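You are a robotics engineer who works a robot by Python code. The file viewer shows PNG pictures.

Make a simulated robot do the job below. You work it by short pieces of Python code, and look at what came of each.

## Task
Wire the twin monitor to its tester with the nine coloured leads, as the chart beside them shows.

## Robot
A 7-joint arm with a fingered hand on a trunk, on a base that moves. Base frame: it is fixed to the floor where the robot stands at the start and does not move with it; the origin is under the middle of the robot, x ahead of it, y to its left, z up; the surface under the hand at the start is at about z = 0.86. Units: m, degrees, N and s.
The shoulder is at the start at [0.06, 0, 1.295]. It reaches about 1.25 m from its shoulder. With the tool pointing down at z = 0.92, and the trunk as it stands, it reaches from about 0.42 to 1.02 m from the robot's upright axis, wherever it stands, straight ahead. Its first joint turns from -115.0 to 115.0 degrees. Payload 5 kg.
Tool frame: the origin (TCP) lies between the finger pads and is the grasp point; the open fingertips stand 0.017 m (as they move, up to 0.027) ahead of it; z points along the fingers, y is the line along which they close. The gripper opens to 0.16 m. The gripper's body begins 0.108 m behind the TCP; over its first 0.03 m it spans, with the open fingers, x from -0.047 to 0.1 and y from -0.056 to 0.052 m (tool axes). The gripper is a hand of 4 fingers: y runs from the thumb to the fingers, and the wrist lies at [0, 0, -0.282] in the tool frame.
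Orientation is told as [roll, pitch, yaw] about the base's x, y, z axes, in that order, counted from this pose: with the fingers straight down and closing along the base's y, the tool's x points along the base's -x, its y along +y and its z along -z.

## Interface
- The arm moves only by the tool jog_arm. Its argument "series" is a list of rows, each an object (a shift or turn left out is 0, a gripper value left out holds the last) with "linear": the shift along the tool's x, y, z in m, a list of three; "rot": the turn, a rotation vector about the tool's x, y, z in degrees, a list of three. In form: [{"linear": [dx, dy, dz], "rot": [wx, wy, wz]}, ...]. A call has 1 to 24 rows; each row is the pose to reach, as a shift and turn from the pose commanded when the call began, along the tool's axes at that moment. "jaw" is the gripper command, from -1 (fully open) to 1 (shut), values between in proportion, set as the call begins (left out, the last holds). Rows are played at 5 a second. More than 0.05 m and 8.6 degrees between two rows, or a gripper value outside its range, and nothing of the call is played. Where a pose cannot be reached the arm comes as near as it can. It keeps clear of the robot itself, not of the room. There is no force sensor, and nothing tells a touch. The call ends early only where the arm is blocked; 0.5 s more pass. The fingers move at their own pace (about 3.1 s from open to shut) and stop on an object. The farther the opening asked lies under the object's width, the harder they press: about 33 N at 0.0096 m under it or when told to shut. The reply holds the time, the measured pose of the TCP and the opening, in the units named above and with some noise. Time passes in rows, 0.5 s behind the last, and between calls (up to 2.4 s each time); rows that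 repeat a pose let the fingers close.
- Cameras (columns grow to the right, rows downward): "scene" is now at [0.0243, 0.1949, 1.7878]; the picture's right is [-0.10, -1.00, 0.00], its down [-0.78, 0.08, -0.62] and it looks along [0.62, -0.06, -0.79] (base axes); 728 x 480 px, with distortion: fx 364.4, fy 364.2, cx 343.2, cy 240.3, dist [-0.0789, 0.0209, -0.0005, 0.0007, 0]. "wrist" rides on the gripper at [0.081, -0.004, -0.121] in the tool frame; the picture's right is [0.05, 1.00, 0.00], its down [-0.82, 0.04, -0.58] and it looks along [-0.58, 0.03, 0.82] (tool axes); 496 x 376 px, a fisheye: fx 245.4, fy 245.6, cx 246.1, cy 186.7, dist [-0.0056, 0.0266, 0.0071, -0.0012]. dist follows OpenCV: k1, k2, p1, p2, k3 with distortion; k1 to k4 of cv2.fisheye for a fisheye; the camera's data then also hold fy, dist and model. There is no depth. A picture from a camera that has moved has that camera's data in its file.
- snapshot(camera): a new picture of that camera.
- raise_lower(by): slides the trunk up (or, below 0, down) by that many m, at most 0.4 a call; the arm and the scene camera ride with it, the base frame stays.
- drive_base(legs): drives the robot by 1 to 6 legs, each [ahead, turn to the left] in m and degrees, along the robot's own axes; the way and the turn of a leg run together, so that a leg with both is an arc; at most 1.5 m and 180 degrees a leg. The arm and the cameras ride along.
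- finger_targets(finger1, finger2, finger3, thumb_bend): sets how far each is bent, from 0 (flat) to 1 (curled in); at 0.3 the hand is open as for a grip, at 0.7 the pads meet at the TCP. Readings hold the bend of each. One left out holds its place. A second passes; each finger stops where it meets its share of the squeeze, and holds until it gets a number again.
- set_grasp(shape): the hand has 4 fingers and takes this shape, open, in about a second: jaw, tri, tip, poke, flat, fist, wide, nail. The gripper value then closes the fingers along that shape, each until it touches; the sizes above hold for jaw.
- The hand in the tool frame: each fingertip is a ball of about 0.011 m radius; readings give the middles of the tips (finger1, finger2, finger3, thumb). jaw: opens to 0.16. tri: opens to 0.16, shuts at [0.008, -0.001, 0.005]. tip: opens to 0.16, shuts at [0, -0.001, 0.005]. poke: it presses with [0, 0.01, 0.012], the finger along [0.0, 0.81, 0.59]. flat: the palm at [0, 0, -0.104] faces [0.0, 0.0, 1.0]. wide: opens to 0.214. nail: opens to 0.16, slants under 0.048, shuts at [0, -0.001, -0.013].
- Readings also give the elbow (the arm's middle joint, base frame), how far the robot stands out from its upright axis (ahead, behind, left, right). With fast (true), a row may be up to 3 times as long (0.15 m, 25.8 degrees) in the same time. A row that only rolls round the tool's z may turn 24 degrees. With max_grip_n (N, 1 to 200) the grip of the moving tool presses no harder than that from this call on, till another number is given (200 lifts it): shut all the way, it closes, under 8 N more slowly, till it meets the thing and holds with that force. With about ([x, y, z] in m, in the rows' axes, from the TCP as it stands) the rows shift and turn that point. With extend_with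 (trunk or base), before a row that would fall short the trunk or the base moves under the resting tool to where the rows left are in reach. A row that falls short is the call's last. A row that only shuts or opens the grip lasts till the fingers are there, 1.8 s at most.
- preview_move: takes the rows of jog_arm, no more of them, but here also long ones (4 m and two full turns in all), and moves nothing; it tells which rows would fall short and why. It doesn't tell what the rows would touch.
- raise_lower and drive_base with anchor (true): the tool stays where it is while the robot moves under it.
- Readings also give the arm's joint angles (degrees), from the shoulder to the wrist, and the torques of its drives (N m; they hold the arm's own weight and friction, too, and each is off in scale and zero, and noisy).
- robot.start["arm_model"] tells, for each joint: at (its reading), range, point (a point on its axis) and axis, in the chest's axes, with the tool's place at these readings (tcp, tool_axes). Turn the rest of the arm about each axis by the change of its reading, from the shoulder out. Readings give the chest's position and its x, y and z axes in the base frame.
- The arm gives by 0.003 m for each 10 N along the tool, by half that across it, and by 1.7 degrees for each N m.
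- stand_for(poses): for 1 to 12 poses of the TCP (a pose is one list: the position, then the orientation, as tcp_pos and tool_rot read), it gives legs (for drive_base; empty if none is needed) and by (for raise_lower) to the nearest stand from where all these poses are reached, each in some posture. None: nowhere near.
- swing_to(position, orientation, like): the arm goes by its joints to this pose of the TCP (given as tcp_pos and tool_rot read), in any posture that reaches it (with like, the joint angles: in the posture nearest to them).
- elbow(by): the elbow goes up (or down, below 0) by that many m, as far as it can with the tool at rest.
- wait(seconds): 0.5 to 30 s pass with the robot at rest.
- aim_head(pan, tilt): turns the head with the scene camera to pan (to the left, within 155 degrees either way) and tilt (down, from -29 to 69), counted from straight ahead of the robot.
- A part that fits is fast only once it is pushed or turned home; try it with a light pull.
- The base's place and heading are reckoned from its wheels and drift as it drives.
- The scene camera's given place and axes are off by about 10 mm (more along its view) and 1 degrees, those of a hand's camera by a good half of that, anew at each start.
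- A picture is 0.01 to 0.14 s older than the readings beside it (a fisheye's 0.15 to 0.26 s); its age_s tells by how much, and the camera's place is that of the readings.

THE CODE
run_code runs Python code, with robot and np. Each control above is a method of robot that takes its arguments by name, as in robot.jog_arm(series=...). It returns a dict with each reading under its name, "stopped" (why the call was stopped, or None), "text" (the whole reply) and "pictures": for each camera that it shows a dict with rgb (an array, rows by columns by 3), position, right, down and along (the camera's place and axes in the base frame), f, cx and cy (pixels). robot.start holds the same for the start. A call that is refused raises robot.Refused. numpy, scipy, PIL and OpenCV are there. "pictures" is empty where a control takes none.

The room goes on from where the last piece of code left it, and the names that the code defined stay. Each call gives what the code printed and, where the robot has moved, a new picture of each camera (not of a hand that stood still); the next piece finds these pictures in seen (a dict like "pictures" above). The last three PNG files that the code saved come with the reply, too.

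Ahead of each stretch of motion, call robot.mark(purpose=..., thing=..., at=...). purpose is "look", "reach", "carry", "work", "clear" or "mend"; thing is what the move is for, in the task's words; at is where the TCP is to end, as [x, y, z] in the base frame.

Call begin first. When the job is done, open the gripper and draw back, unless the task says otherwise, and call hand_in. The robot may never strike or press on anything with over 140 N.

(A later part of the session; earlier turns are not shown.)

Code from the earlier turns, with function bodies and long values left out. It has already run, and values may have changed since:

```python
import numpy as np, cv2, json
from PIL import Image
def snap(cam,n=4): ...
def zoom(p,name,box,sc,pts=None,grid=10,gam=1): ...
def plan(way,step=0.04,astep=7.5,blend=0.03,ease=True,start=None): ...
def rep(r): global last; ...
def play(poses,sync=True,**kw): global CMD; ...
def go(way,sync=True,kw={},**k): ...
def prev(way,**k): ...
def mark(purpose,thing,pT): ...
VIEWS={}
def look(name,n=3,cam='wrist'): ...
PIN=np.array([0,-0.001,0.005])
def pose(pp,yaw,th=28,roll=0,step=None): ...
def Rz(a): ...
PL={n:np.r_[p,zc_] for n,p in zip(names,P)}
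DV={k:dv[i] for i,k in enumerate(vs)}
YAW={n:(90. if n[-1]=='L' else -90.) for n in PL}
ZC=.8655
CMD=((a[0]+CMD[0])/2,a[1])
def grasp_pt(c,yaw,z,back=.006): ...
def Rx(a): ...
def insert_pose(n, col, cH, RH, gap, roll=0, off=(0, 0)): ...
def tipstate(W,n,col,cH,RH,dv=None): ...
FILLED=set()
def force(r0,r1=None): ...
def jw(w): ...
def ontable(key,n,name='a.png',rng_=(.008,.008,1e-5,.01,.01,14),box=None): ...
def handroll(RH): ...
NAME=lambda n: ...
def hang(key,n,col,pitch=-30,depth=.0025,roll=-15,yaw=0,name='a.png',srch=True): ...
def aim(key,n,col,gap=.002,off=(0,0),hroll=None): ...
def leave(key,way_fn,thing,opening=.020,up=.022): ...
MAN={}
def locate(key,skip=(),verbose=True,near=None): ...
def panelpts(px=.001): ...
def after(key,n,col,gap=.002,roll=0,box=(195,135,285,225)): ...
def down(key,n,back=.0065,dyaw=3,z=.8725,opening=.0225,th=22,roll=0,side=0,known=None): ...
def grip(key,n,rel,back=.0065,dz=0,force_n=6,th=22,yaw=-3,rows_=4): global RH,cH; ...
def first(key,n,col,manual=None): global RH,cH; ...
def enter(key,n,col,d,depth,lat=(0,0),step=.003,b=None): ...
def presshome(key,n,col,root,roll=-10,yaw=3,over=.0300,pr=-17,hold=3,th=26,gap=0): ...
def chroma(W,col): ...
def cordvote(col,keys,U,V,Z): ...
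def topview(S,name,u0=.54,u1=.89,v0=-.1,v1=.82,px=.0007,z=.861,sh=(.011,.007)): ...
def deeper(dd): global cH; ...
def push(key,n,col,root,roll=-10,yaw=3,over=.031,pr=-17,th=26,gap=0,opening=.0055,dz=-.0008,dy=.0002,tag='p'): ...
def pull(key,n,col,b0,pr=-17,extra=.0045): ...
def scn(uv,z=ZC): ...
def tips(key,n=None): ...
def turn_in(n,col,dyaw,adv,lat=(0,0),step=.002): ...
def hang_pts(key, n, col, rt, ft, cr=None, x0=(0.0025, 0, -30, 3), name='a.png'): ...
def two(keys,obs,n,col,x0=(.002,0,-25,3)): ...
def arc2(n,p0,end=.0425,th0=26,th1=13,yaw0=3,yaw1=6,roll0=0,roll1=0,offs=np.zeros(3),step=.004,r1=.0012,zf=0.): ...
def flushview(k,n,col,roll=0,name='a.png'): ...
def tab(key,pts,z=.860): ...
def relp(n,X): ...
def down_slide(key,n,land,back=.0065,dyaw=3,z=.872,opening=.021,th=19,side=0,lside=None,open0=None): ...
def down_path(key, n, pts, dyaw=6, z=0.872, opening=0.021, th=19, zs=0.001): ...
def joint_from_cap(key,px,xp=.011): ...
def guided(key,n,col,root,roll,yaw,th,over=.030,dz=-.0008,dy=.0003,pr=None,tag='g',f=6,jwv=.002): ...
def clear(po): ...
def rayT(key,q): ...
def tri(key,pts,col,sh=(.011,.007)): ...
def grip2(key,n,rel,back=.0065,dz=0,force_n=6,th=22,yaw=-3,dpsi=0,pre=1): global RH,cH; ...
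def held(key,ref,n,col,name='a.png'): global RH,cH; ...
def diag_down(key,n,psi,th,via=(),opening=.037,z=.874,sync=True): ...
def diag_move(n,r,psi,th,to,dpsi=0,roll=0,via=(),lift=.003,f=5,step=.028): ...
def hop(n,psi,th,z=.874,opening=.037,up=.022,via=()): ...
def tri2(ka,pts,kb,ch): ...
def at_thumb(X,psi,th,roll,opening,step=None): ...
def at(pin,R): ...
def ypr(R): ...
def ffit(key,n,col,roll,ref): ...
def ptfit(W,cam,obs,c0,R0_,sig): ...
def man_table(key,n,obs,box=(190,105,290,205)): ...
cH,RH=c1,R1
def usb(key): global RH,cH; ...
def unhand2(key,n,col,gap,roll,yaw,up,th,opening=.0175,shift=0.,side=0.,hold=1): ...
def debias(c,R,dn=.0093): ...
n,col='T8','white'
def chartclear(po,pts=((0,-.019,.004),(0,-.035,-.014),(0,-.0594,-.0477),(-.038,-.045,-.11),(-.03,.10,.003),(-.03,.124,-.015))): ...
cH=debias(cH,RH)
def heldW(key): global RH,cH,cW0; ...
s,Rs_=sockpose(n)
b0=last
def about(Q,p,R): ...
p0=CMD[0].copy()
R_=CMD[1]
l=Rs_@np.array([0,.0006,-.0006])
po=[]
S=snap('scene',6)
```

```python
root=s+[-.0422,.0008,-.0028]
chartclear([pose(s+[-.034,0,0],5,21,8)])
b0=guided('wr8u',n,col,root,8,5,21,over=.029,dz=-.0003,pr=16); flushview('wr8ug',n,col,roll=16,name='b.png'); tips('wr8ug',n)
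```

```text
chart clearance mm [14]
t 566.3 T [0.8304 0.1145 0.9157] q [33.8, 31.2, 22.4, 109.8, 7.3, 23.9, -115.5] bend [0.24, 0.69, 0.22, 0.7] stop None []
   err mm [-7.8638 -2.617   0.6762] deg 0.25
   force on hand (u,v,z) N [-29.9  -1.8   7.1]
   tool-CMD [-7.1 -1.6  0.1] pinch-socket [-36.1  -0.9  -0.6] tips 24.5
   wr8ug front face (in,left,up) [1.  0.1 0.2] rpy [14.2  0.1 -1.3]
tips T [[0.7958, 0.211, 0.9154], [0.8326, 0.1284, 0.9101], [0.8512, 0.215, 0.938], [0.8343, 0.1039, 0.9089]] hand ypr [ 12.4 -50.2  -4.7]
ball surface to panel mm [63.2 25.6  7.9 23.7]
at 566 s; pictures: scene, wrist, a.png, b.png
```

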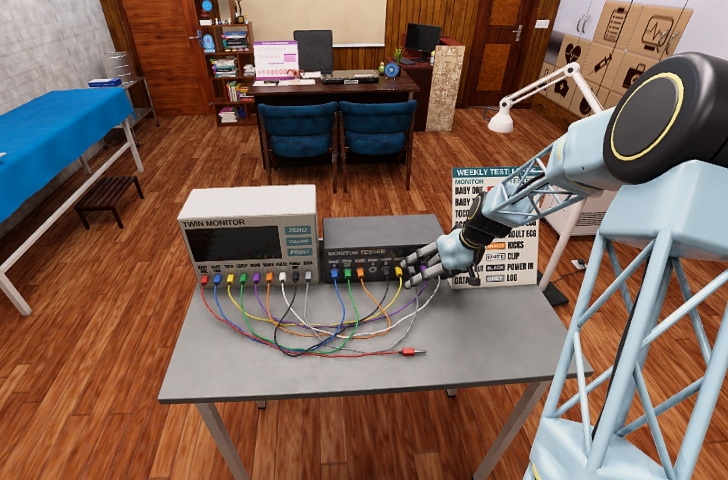

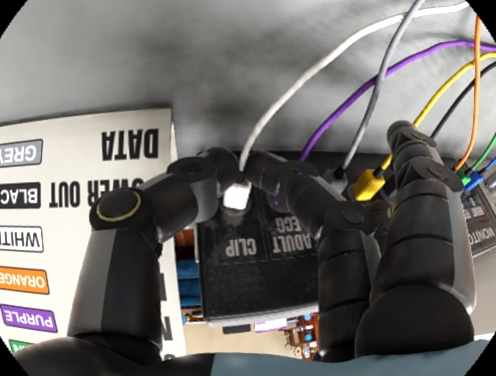

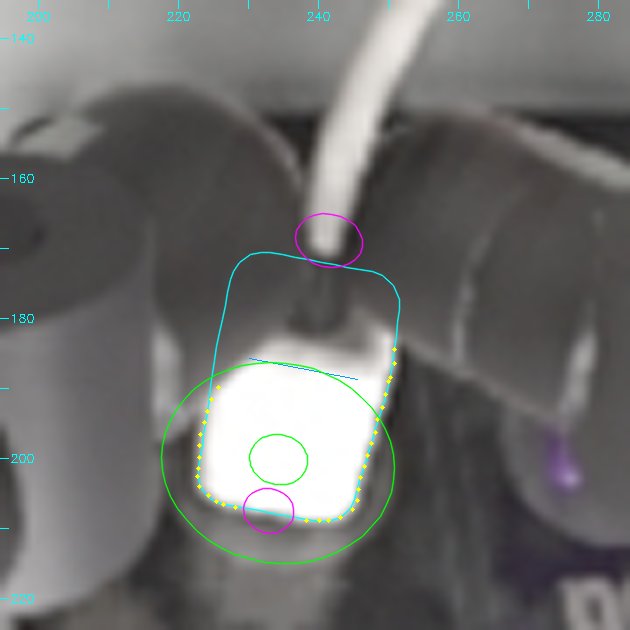

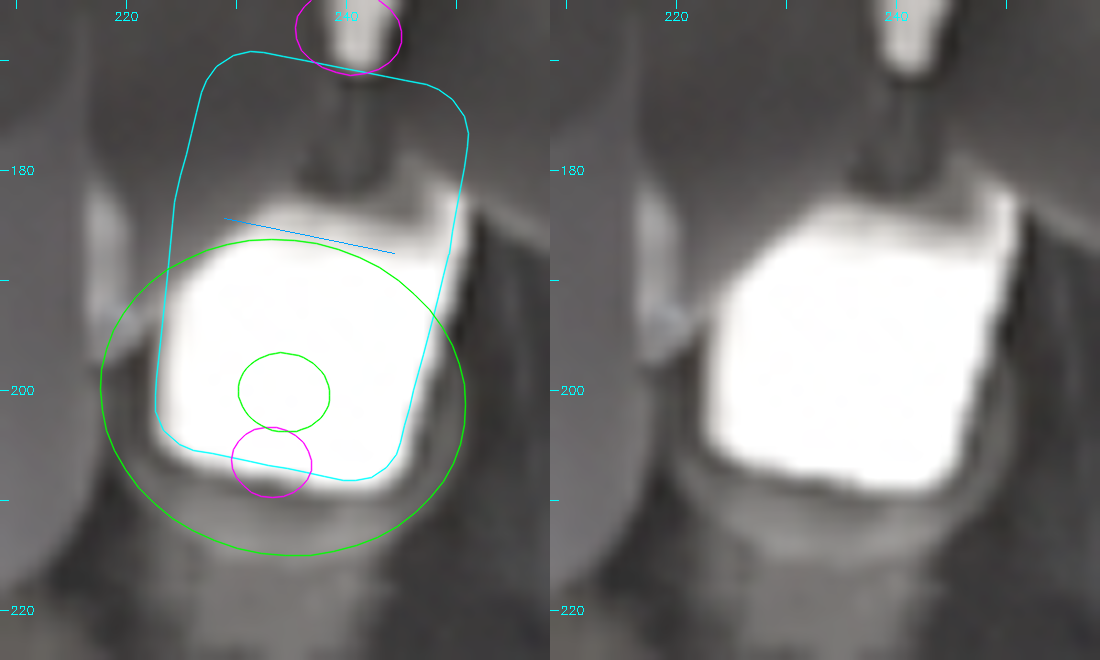

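```python
pull('wr8ug',n,col,b0,pr=14,extra=.0035)
S=snap('scene',6); topview(S,'c.png',u0=.53,u1=.89,v0=.1,v1=.82,px=.0005)
```

```text
t 567.4 T [0.83   0.1159 0.9175] q [34.5, 30.7, 23.0, 110.7, 7.6, 23.0, -116.0] bend [0.26, 0.69, 0.27, 0.7] stop None []
   err mm [ 2.2216 -1.1771  2.4762] deg 0.63
   force on hand (u,v,z) N [-2.4 -3.1  1.5]
   tool-CMD [ 1.3 -0.9  0.7] pinch-socket [-38.2  -0.2   0. ] tips 24.5
   wr8ugq front face (in,left,up) [0.8 0.  0.3] rpy [12.2  0.1 -2.2]
at 567 s; pictures: scene, wrist, a.png, c.png
```

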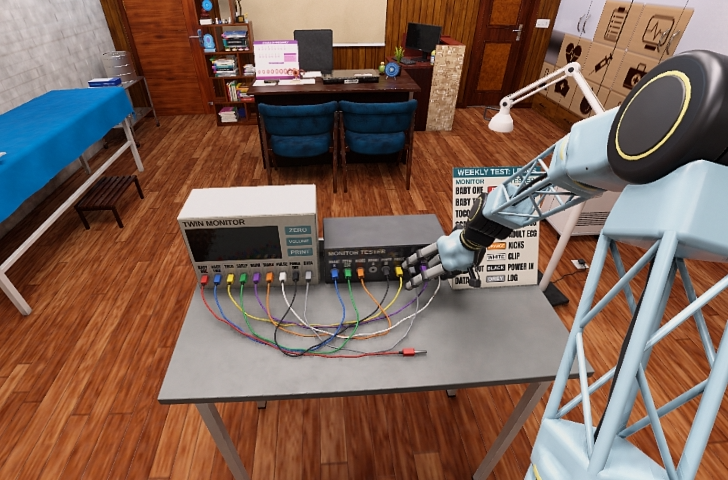

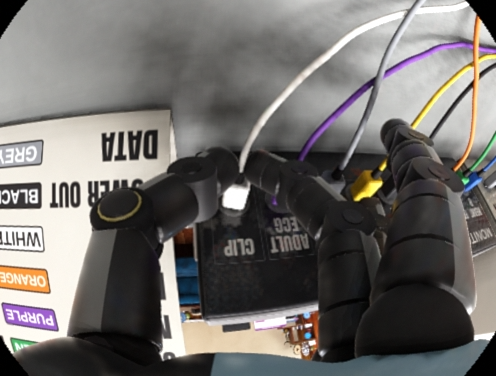

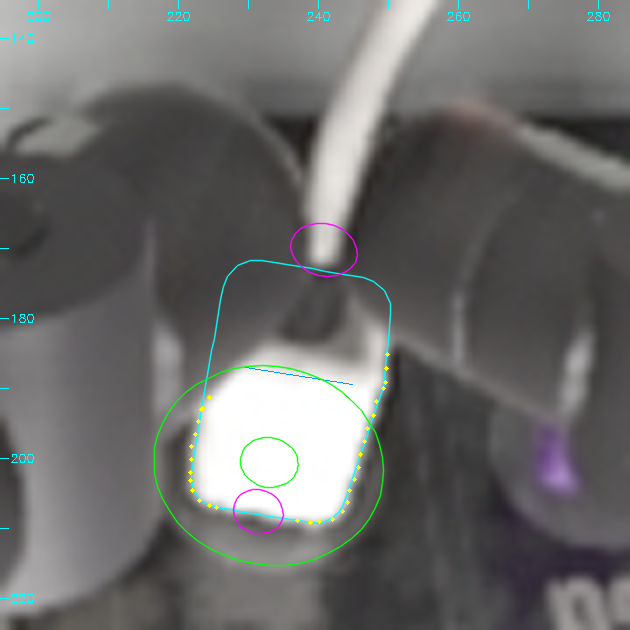

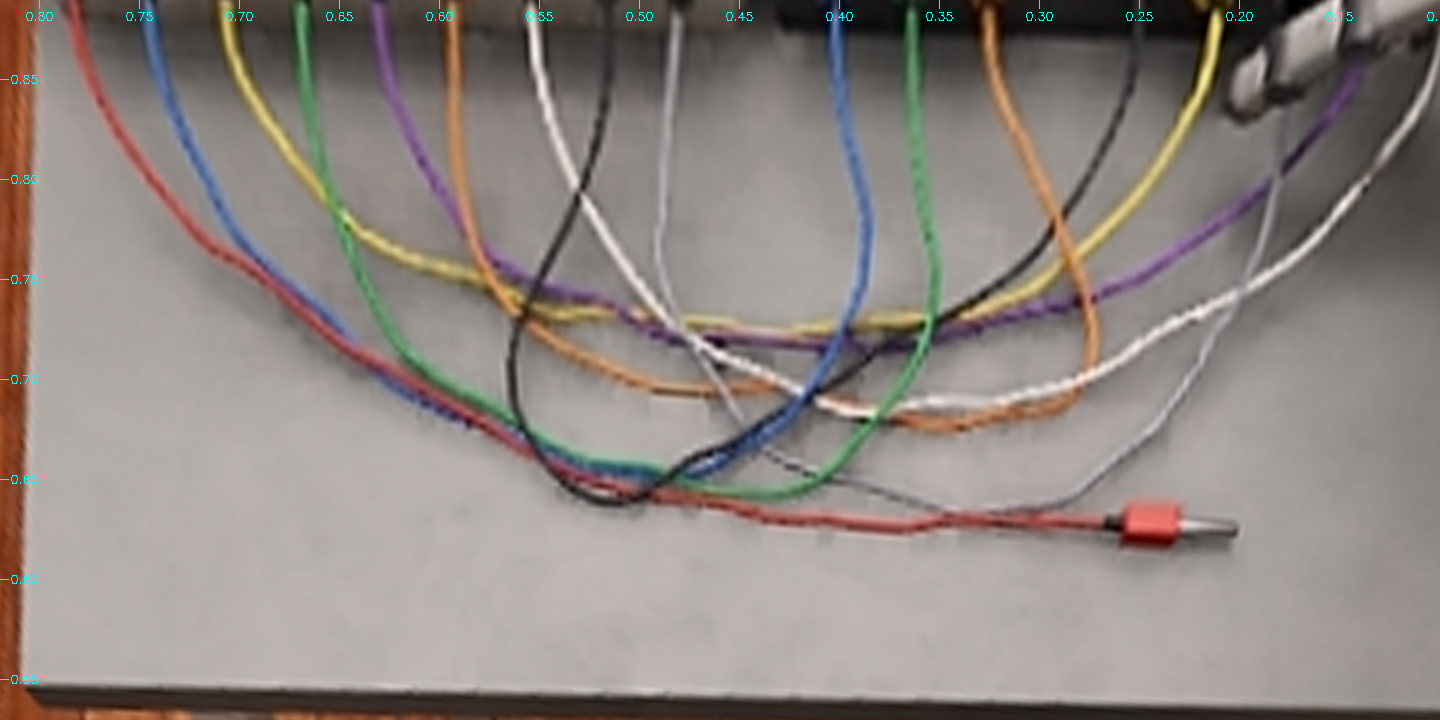

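```python
p0=CMD[0].copy(); po=[(p0+[-x,0,0],CMD[1]) for x in(.0018,.0035)]
mark('work','white lead, tester plug',po[-1][0]); b1=last; play(po,sync=False); force(b0); force(b1)
im=after('wr9',n,col,gap=0,roll=13); Image.fromarray(im).save('a.png')
```

```text
t 568.3 T [0.828  0.1165 0.9163] q [34.8, 30.7, 23.3, 111.0, 7.7, 22.7, -116.2] bend [0.23, 0.69, 0.24, 0.7] stop None []
   err mm [ 3.7651 -0.5592  1.2762] deg 0.74
   force on hand (u,v,z) N [ 5.3 -2.7  0.6]
   force on hand (u,v,z) N [ 7.7  0.4 -0.9]
   tool-CMD [ 3.4 -0.6  0.1] pinch-socket [-39.6   0.1  -0.5] tips 24.2
   wr9 front face (in,left,up) [ 0.4 -0.2  0.2] rpy [11.9  0.1 -2. ]
at 568 s; pictures: scene, wrist, a.png
```

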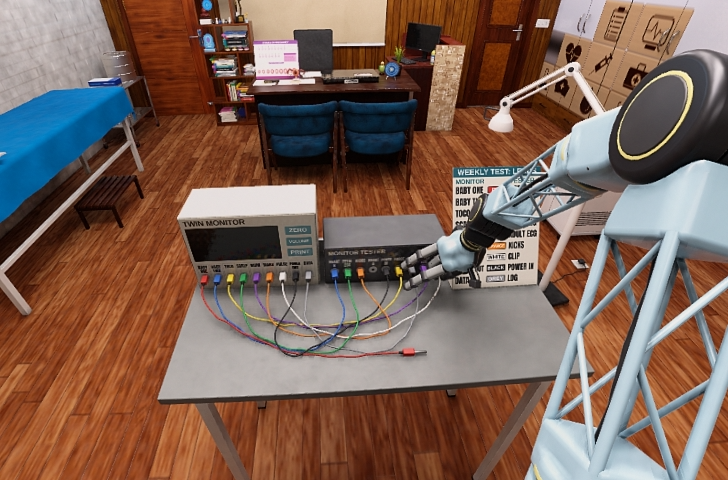

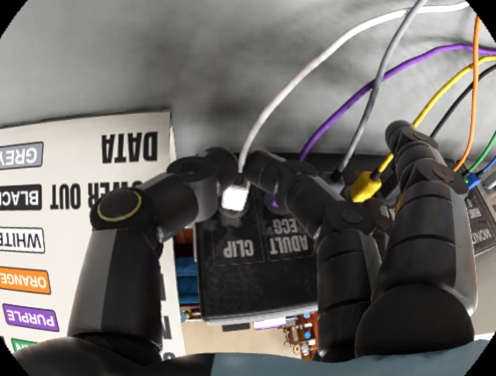

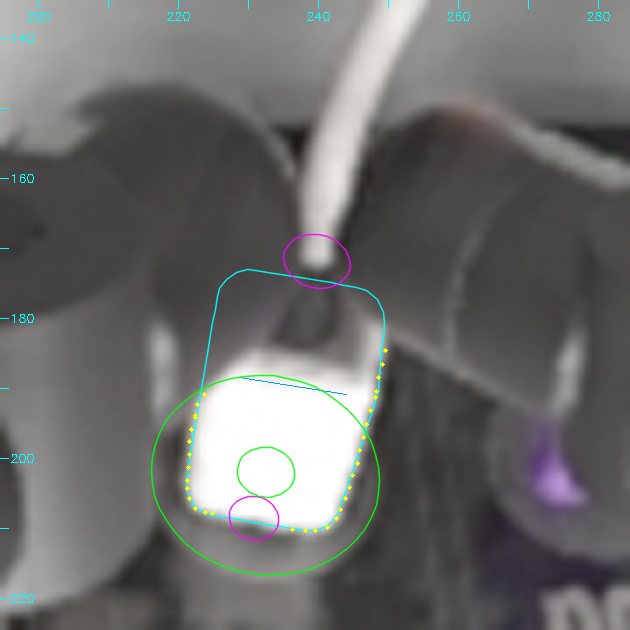

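```python
FILLED.add('T8')
keys=['o13ugq','yr3','yr7q','gy3','gy6ugq','pr3','pr8ugq','wr3','wr9']
Image.fromarray(np.vstack([np.hstack([VIEWS[k]['rgb'] for k in keys[i:i+3]]) for i in(0,3,6)])).save('a.png')
```

```text
at 568 s; pictures: a.png
```

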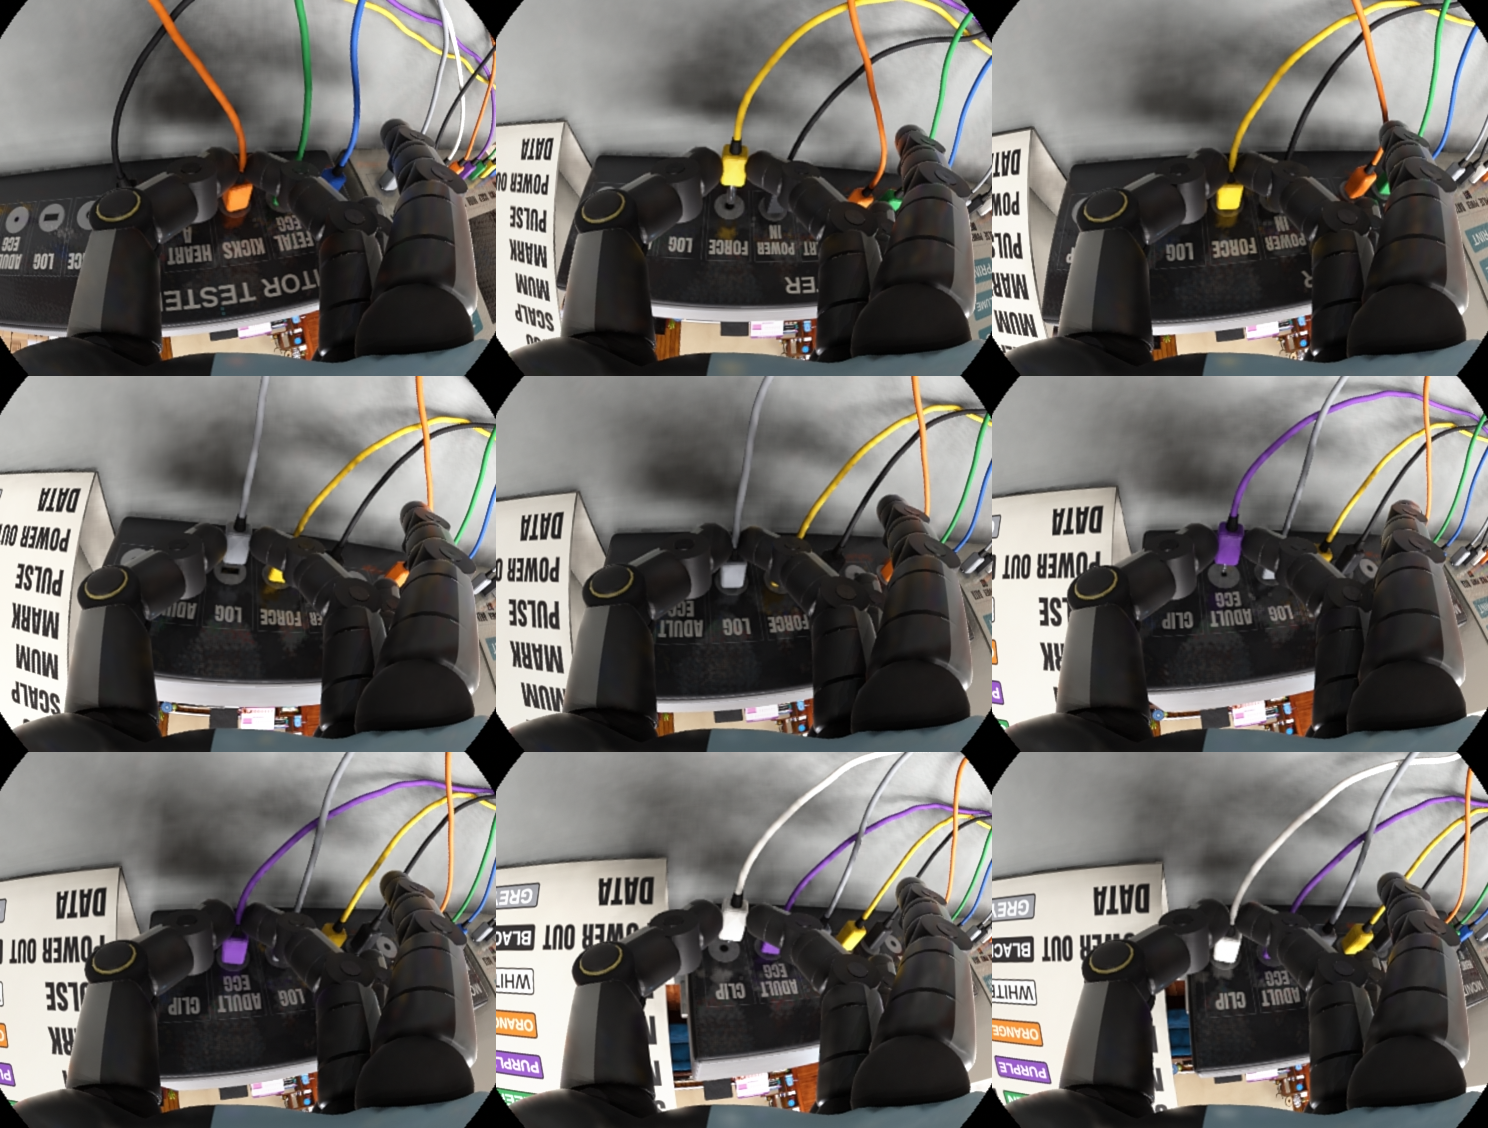

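```python
_ch=chroma
def chroma(W,col):
    if col!='orange': return _ch(W,col)
    im=W['rgb'].astype(np.float32); r,g,b=im[...,0],im[...,1],im[...,2]; t=im.sum(2)+30
    return np.minimum((r-g)/t,(g-b)/t*2)
U=np.arange(.70,.836,.01); V=np.arange(.25,.35,.001); Z=np.arange(.858,.93,.001)
G,sc=cordvote('orange',['o13ugq','yr3','gy3','pr3','wr3'],U,V,Z)
for i,u in enumerate(U):
    j,k=np.unravel_index(sc[i].argmax(),sc[i].shape); print(round(u,3),round(V[j],3),round(Z[k],3),round(sc[i].max(),3))
```

```text
0.7 0.296 0.858 0.038
0.71 0.268 0.882 0.144
0.72 0.276 0.882 0.118
0.73 0.28 0.887 0.083
0.74 0.286 0.889 0.096
0.75 0.294 0.891 0.105
0.76 0.301 0.893 0.094
0.77 0.306 0.897 0.085
0.78 0.314 0.899 0.087
0.79 0.32 0.902 0.077
0.8 0.326 0.907 0.069
0.81 0.33 0.911 0.174
0.82 0.334 0.907 0.244
0.83 0.34 0.897 0.049
at 568 s; pictures: none, as the robot has not moved
```

```python
PL['redR']=np.array([.626,.243,ZC]); YAW['redR']=-92
g=grasp_pt(PL['redR'],-92,.8915,.0075)
WAY=[pose([.785,.135,.950],-4,20,7),pose([.700,.195,.950],-45,18,5),pose([.632,.245,.920],-84,17,4,step=.03),pose(g,-88,17,4,step=.015)]
w=[(CMD[0]+[0,0,.022],CMD[1],.012)]+WAY; clear(plan(w)); prev(w)
leave('wr9',WAY,NAME('redR'),opening=.020)
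W=look('rr1'); DV['rr1']=np.zeros(6); ontable('rr1','redR',rng_=(.008,.008,1e-5,.01,.01,10)); tips('rr1')
```

```text
panel clearance mm [ 19  22  28  39  43  44  45  48  52  57  62  69  77  88  98 104 107 108] 
lowest [0.9   0.91  0.922 0.933 0.937 0.937 0.937 0.937 0.937 0.935 0.93  0.925 0.919 0.914 0.907 0.895 0.883 0.879]
18 rows
every row is in reach
fingertips at the last pose, as now bent (base frame): [[0.778, -0.058, 0.893], [0.685, -0.05, 0.89], [0.753, -0.11, 0.909], [0.663, -0.04, 0.89]]
19 rows
t 572.6 T [0.6281 0.252  0.8948] q [-28.0, 20.1, -18.9, 130.7, -22.7, 30.8, 28.9] bend [0.02, 0.65, 0.03, 0.65] stop None []
   err mm [ 1.2007  0.0667 -1.5396] deg 0.41
fit red n 43 res 0.18 d mm [ 0.7 -0.6 -0.2] deg [ 1.  -0.5 -2. ] tip sd [0.5 0.4 0.7]
   redR [0.6237 0.2395 0.8646] -92.7 pinch [0.6281 0.2493 0.8894] tool-CMD [ 1.8 -1.2 -2.1] 0.33
tips T [[0.752, 0.2883, 0.9086], [0.6497, 0.2494, 0.8903], [0.7488, 0.2299, 0.9236], [0.606, 0.2489, 0.8885]] hand ypr [  6.  -47.2 -92.5]
at 573 s; pictures: scene, wrist, a.png
```

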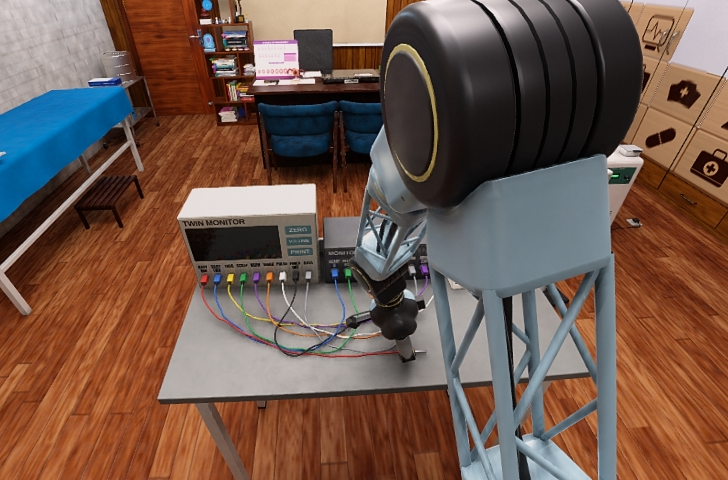

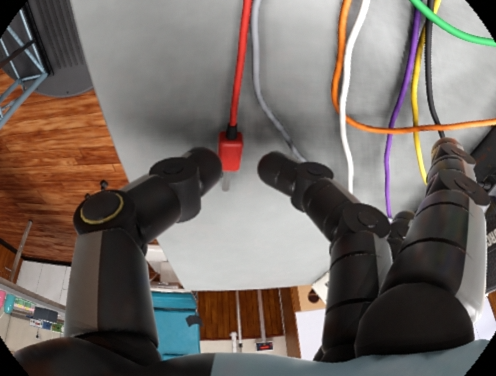

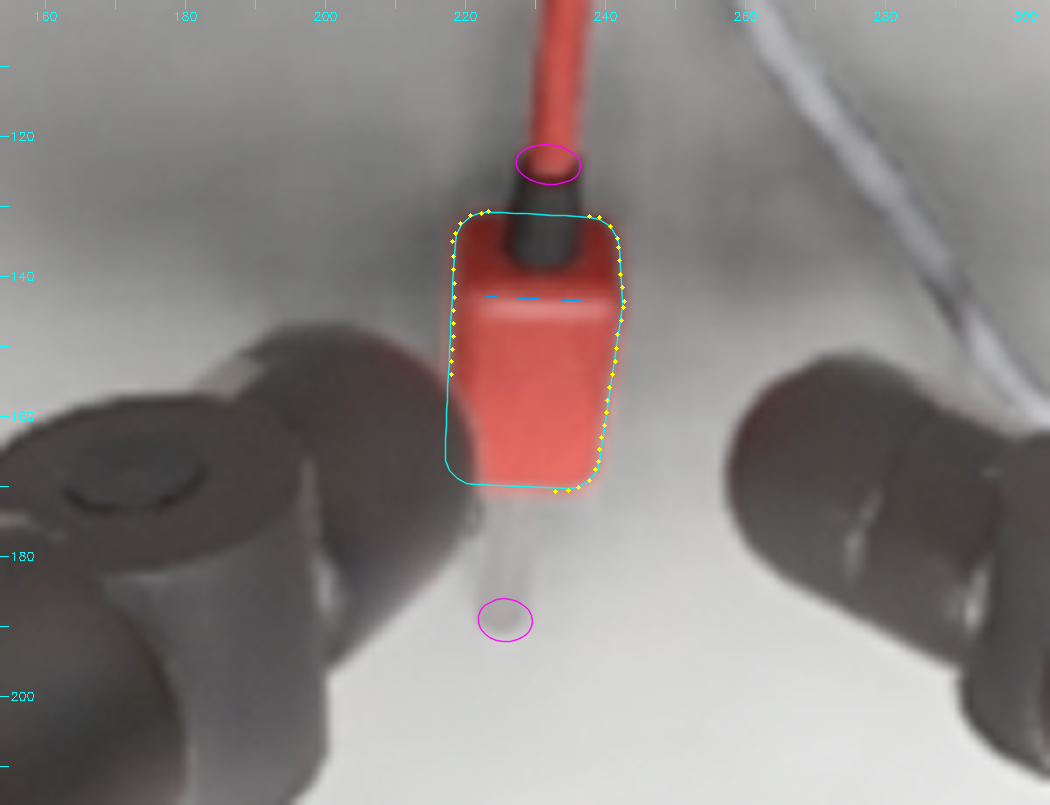

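```python
X=tab('rr1',[(262,103),(280,128),(295,152),(302,159)],z=.861); r_=relp('redR',X); print(r_)
rel=down('rr1','redR',back=.0078,dyaw=4,z=.872,opening=.0215,th=17,roll=3.5); tips('rr1d')
```

```text
[[-38.9  17.1  -3.6]
 [-20.2  32.4  -3.6]
 [  1.4  48.9  -3.6]
 [  8.5  56.6  -3.6]]
t 573.8 T [0.624  0.2478 0.8817] q [-27.2, 21.6, -18.6, 130.9, -21.9, 29.7, 28.6] bend [0.02, 0.65, 0.03, 0.64] stop None []
   err mm [-0.681  -0.9799  4.8663] deg 0.1
   force on hand (u,v,z) N [-2.6 -2.3  9.8]
fit red n 57 res 0.18 d mm [ 0.5 -0.1 -0.8] deg [ 1.5 -0.7 -0.1] tip sd [0.5 0.3 0.5]
   redR [0.6249 0.241  0.8641] -92.3 pinch [0.6256 0.2477 0.8753] tool-CMD [1.6 0.4 3.3] 0.18
   plug from pinch (fwd,left,up) [  6.7  -0.4 -11.3] bend [0.02, 0.65, 0.03, 0.64]
tips T [[0.7502, 0.2852, 0.8932], [0.6483, 0.2484, 0.8755], [0.7466, 0.2267, 0.9078], [0.6035, 0.2475, 0.8748]] hand ypr [  4.9 -46.9 -92.3]
at 574 s; pictures: scene, wrist, a.png
```

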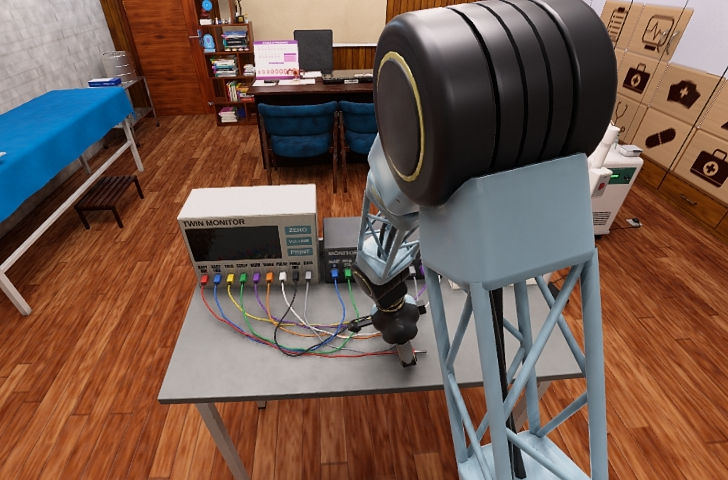

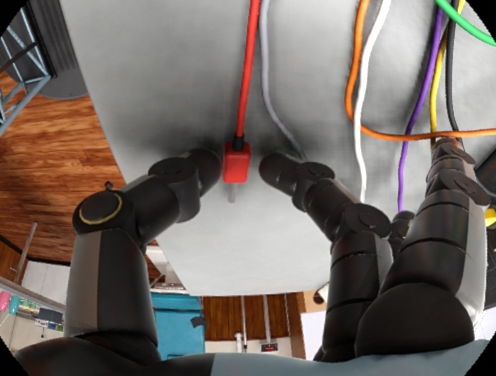

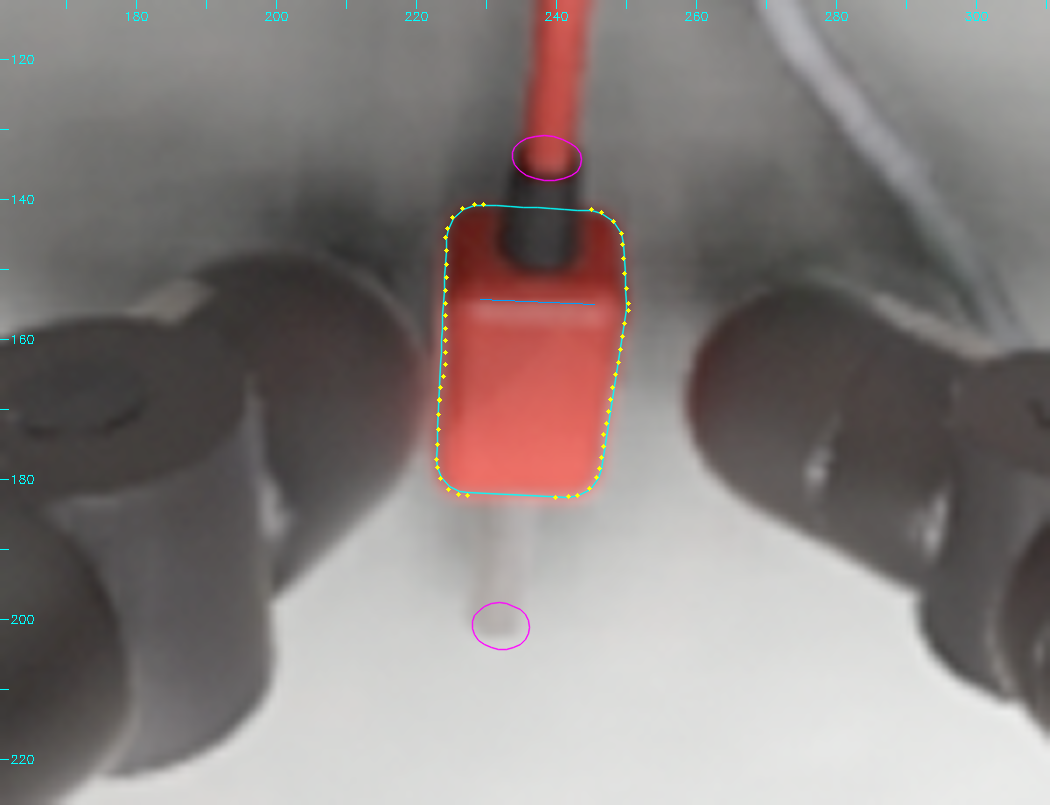

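```python
grip2('rr2','redR',rel,back=.0082,dz=-.0007,th=17,yaw=-4); print(last['fingertips']); DV['rr2']=np.zeros(6); tips('rr2')
TH=17; n,col='T3','red'
tgt=insert_pose(n,col,cH,RH,.007,roll=3+handroll(RH),off=(0,.0005)); print(tgt[0]+tgt[1]@PIN,ypr(tgt[1]))
way=[(CMD[0]+[0,0,.010],CMD[1],.005),pose([.627,.256,.912],-88,17,5,step=.014),pose([.645,.278,.952],-70,17,6,step=.025),pose([.715,.300,.962],-35,17,6,step=.025),pose([.775,.298,.940],-4,17,5,step=.02),(tgt[0]+[-.012,0,.004],tgt[1],.015),(tgt[0],tgt[1],.008)]
clear(plan(way)); prev(way)
```

```text
t 575.1 T [0.6241 0.2501 0.8805] q [-27.3, 21.6, -18.4, 130.8, -21.8, 30.0, 28.7] bend [0.09, 0.68, 0.11, 0.66] stop None []
   err mm [-0.1736 -0.2408  4.3663] deg 0.17
   force on hand (u,v,z) N [-2.5  0.5  3.2]
fit red n 31 res 0.13 d mm [-2.3 -0.3  0. ] deg [-2.2  1.1 -0.1] tip sd [0.8 0.5 0.6]
  centre from pinch (plug axes) mm [ 6.3  1.1 -8.8] rpy in hand [ -1.3 -11.9  -4.2] tip dist 34.1
[[0.0302, 0.1172, -0.0075], [0.0003, 0.0146, 0.0062], [-0.0309, 0.1138, -0.0058], [0.0, -0.0195, 0.0028]]
tips T [[0.7405, 0.2844, 0.885], [0.6391, 0.2493, 0.8746], [0.7376, 0.2253, 0.9009], [0.6049, 0.2492, 0.8759]] hand ypr [  4.9 -46.8 -92.2]
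[0.8137 0.2969 0.9198] [ 3.6 18.3  3.9]
panel clearance mm [111 111 110 109 107 101  94  86  76  67  61  56  53  51  51  51  49  44  38  32  30] 
lowest [0.861 0.865 0.872 0.884 0.898 0.913 0.929 0.939 0.942 0.944 0.946 0.948 0.945 0.94  0.935 0.93  0.923 0.916 0.911 0.908 0.907]
21 rows
every row is in reach
fingertips at the last pose, as now bent (base frame): [[0.875, 0.036, 0.931], [0.869, -0.067, 0.923], [0.927, 0.011, 0.947], [0.855, -0.099, 0.922]]
at 575 s; pictures: scene, wrist, a.png
```

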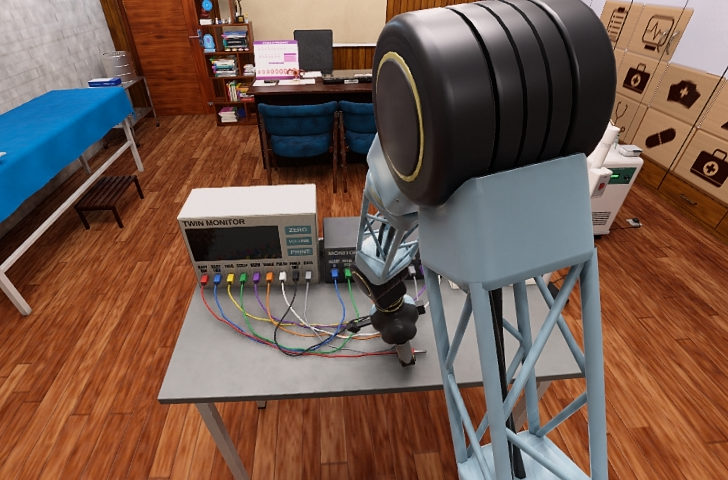

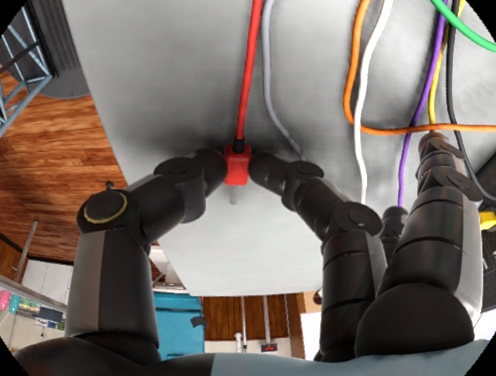

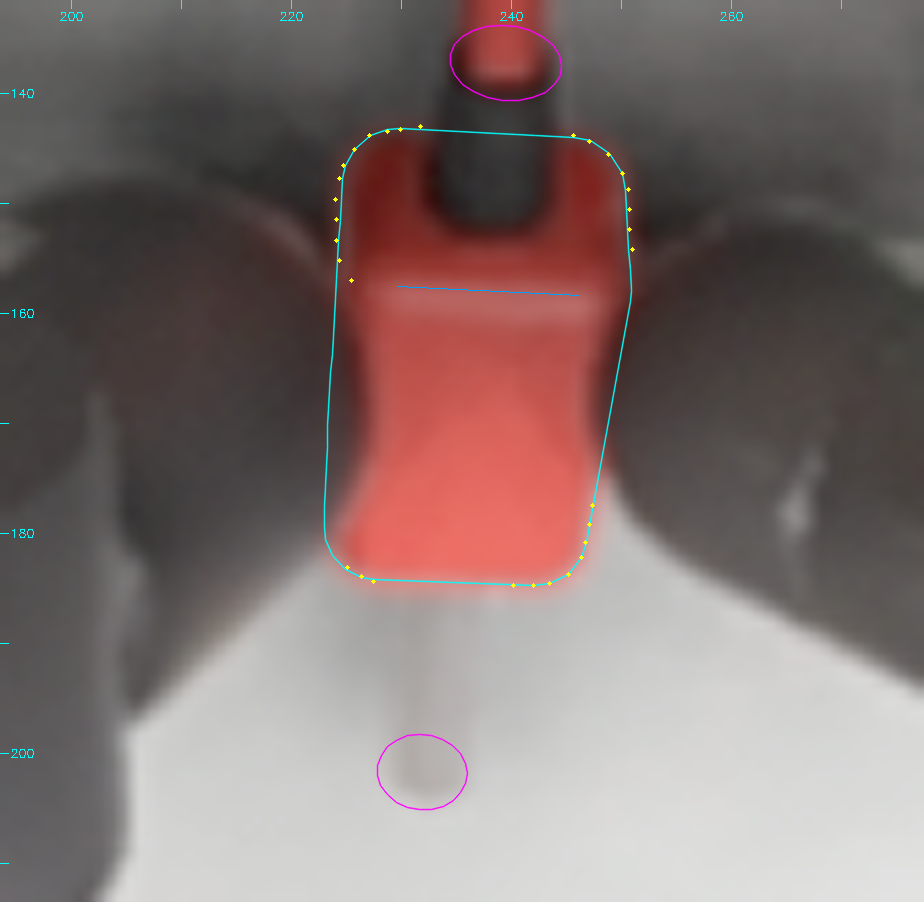

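```python
b=last; mark('carry','red lead, tester plug',way[-1][0]); go(way,sync=False); force(b)
d,e=first('rr3',n,col); tips('rr3',n)
S=snap('scene',6); topview(S,'c.png',u0=.53,u1=.89,v0=.1,v1=.82,px=.0005)
```

```text
t 579.9 T [0.8107 0.2988 0.9266] q [10.7, 25.8, 16.8, 114.7, -8.6, 21.7, -82.1] bend [0.16, 0.68, 0.16, 0.66] stop None []
   err mm [-1.4144  1.3475  1.951 ] deg 0.52
   force on hand (u,v,z) N [  7.   -1.3 -14.2]
locate ['T3'] dv [-0.6  0.5 -1.   0.8  4.2  1.8] res px 0.09
fit red n 34 res 0.15 d mm [ 1.6 -0.6 -0.6] deg [-0.4 -4.1 -2.3] tip sd [0.6 0.4 0.7]
  centre from pinch (plug axes) mm [ 5.9  0.5 -9.4] rpy in hand [ -1.  -16.1  -3.7] tip dist 35.7
tip - socket (in,left,up) mm [-7.2  3.8  3.6] roll,pitch,yaw [ 2.4 -4.3  0.6] body gap 37.2
   tool-CMD [-1.1  2.4  0.6]
tips T [[0.7741, 0.4075, 0.9268], [0.812, 0.317, 0.9206], [0.8313, 0.4089, 0.9451], [0.8146, 0.2813, 0.9195]] hand ypr [  6.3 -48.3  -0.8]
ball surface to panel mm [86.7 48.  29.6 45.1]
at 580 s; pictures: scene, wrist, a.png, c.png
```

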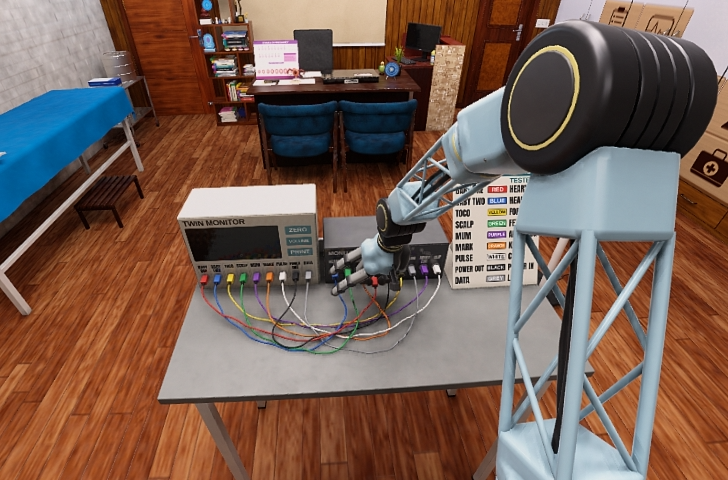

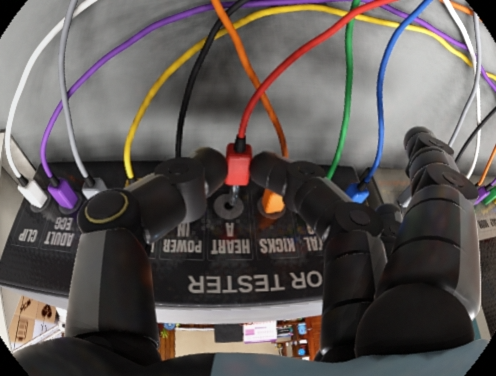

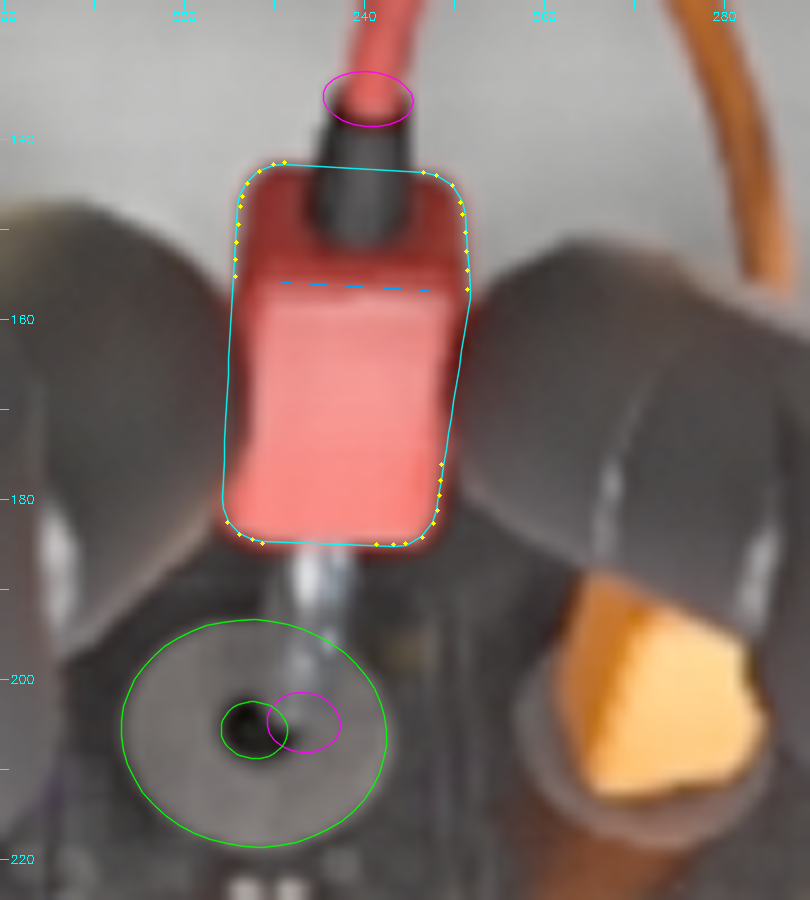

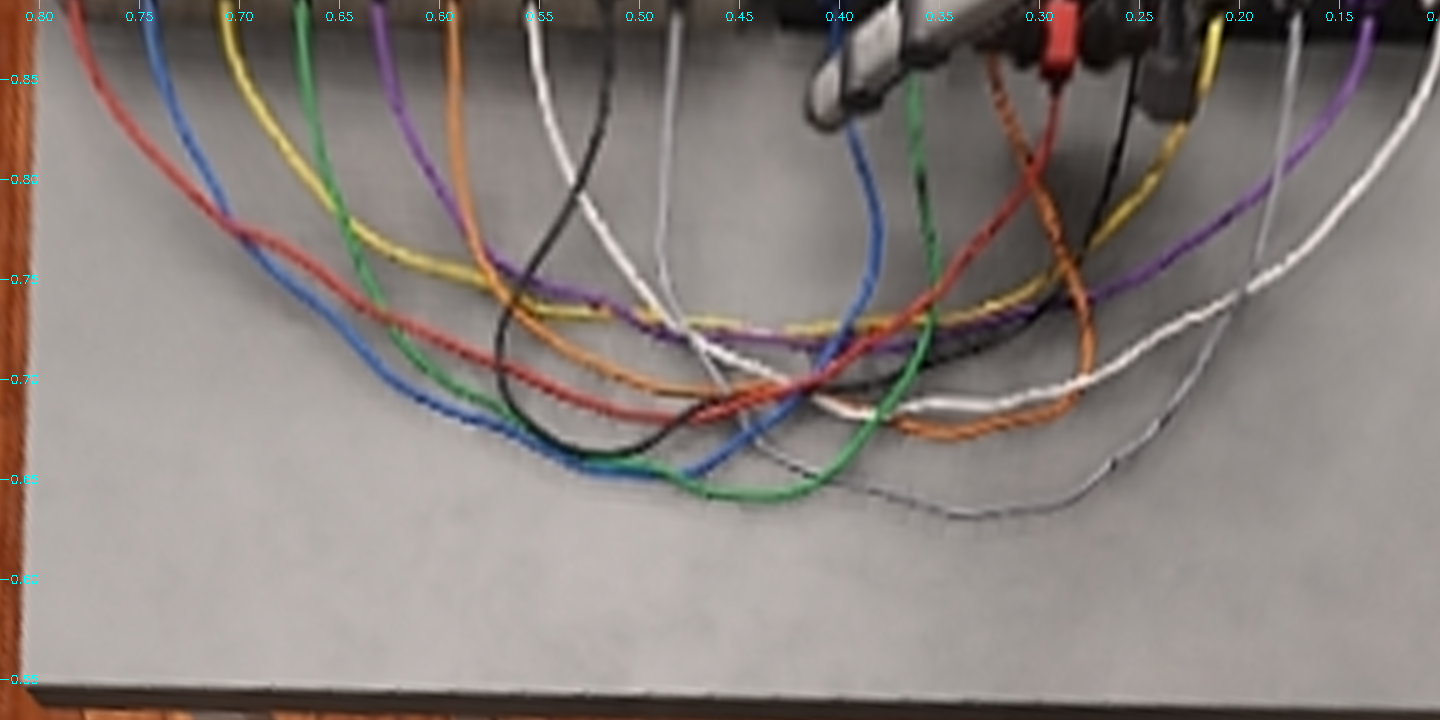

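```python
MAN['rr3']={'T3':(228.2,205.8)}; locate('rr3'); tipstate(VIEWS['rr3'],n,col,cH,RH,DV['rr3'])
aim('rr3',n,col,gap=.002,off=(0,.0003)); d,e=held('rr4','rr3',n,col); tips('rr4',n); print(ypr(CMD[1]))
```

```text
locate ['T3'] dv [-0.6  0.3 -1.   0.4  4.3  1.1] res px 0.08
tip - socket (in,left,up) mm [-7.2  3.4  3.5] roll,pitch,yaw [ 2.4 -4.3  0.6] body gap 37.2
t 581.1 T [0.8172 0.2946 0.9273] q [10.8, 27.5, 16.9, 110.6, -8.0, 28.5, -82.0] bend [0.15, 0.68, 0.15, 0.66] stop None []
   err mm [-0.0114 -1.9707  1.3537] deg 0.39
   force on hand (u,v,z) N [ 1.1  0.3 -2.3]
reloc rr4 on rr3 n 2500 corr 0.92 dv [-0.5 -0.2 -1.1 -1.3  3.4  1.3]
fit red n 34 res 0.13 d mm [ 0.3 -0.1 -0.2] deg [ 1.6 -1.9 -0.6] tip sd [0.4 0.4 0.7]
  centre from pinch (plug axes) mm [ 5.8  0.2 -9.8] rpy in hand [  0.8 -18.   -4.3] tip dist 35.7
tip - socket (in,left,up) mm [-1.6 -1.   2. ] roll,pitch,yaw [ 3.8 -1.9 -0.9] body gap 31.6
   tool-CMD [ 0.2 -0.2  0.5]
   hole px 233.6 205.3 tip px [232.5 206.2]
tips T [[0.782, 0.4044, 0.9309], [0.8182, 0.3135, 0.9217], [0.8408, 0.4067, 0.946], [0.8202, 0.2778, 0.9204]] hand ypr [  5.9 -44.1  -1.3]
ball surface to panel mm [78.7 41.8 20.  39.4]
[ 3.  14.2  4.4]
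at 582 s; pictures: scene, wrist, a.png
```

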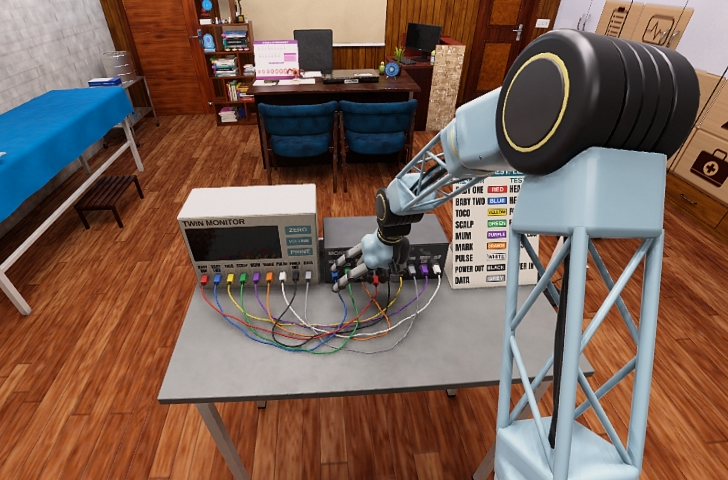

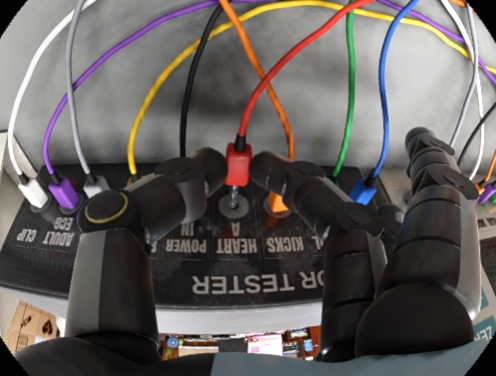

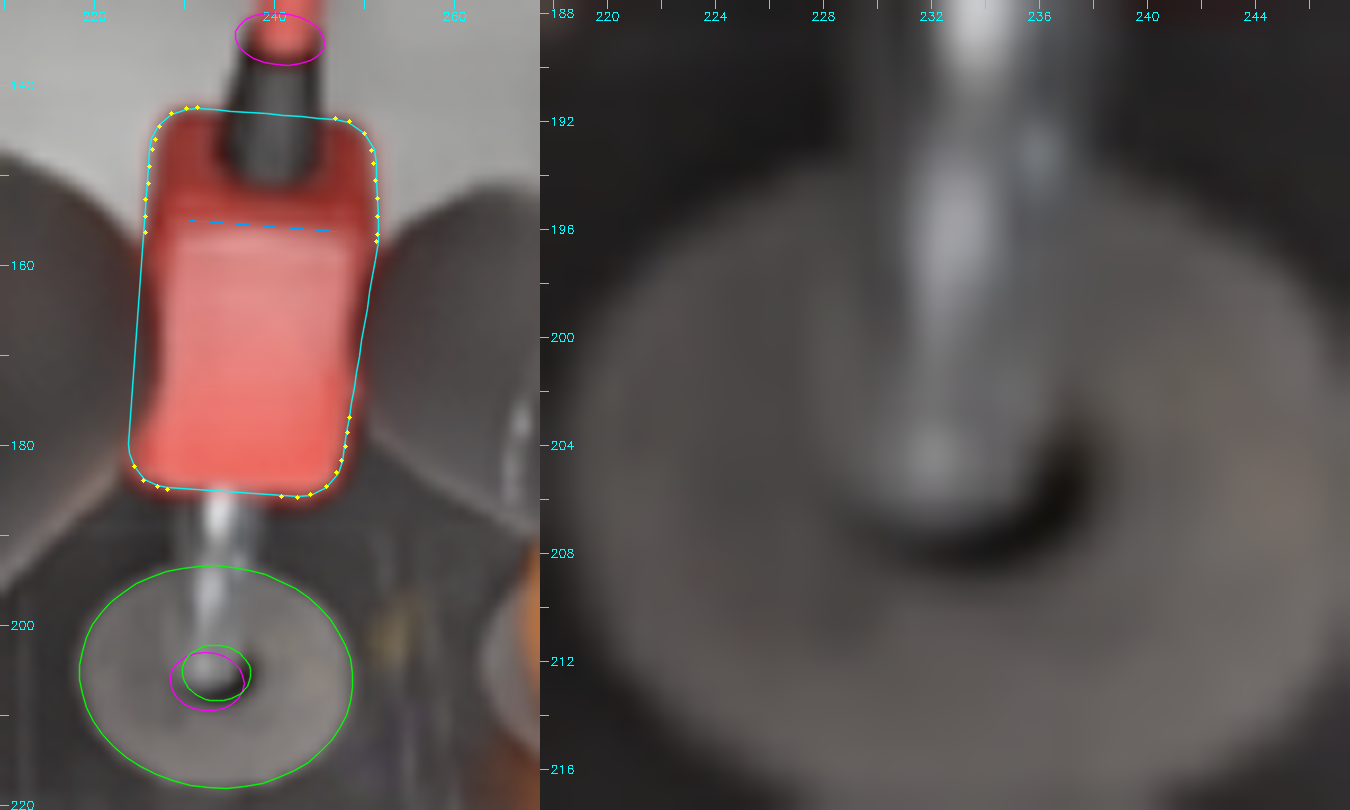

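```python
b0,d,e=enter('rr5',n,col,d,.0052,lat=(.0009,-.0011)); tips('rr5',n)
```

```text
t 583.4 T [0.8243 0.2961 0.9269] q [10.5, 28.2, 16.8, 109.6, -8.1, 28.8, -81.9] bend [0.04, 0.7, 0.04, 0.67] stop None []
   err mm [ 0.3602 -1.2855  2.0537] deg 0.39
   force on hand (u,v,z) N [ 0.2  0.4 -0.4]
reloc rr5 on rr3 n 2500 corr 0.93 dv [-0.1  1.3 -0.9 -0.8  2.4  1.7]
fit red n 2 res 0.11 d mm [-0.  -0.4  0. ] deg [-0.2  0.   0.1] tip sd [0.8 1.7 1.7]
  centre from pinch (plug axes) mm [  6.1   1.8 -11.4] rpy in hand [  0.6 -18.   -4.1] tip dist 28.7
tip - socket (in,left,up) mm [ 5.1 -0.4  0.3] roll,pitch,yaw [ 3.7 -2.  -0.7] body gap 24.9
   tool-CMD [ 0.1 -0.2 -0.2]
   hole px 233.0 202.0 tip px [232.1 206.2]
tips T [[0.7863, 0.4161, 0.9392], [0.8248, 0.3088, 0.9207], [0.8438, 0.4188, 0.9518], [0.8261, 0.28, 0.9209]] hand ypr [  5.9 -44.1  -1.3]
ball surface to panel mm [74.6 35.1 17.1 33.6]
at 583 s; pictures: scene, wrist, a.png
```

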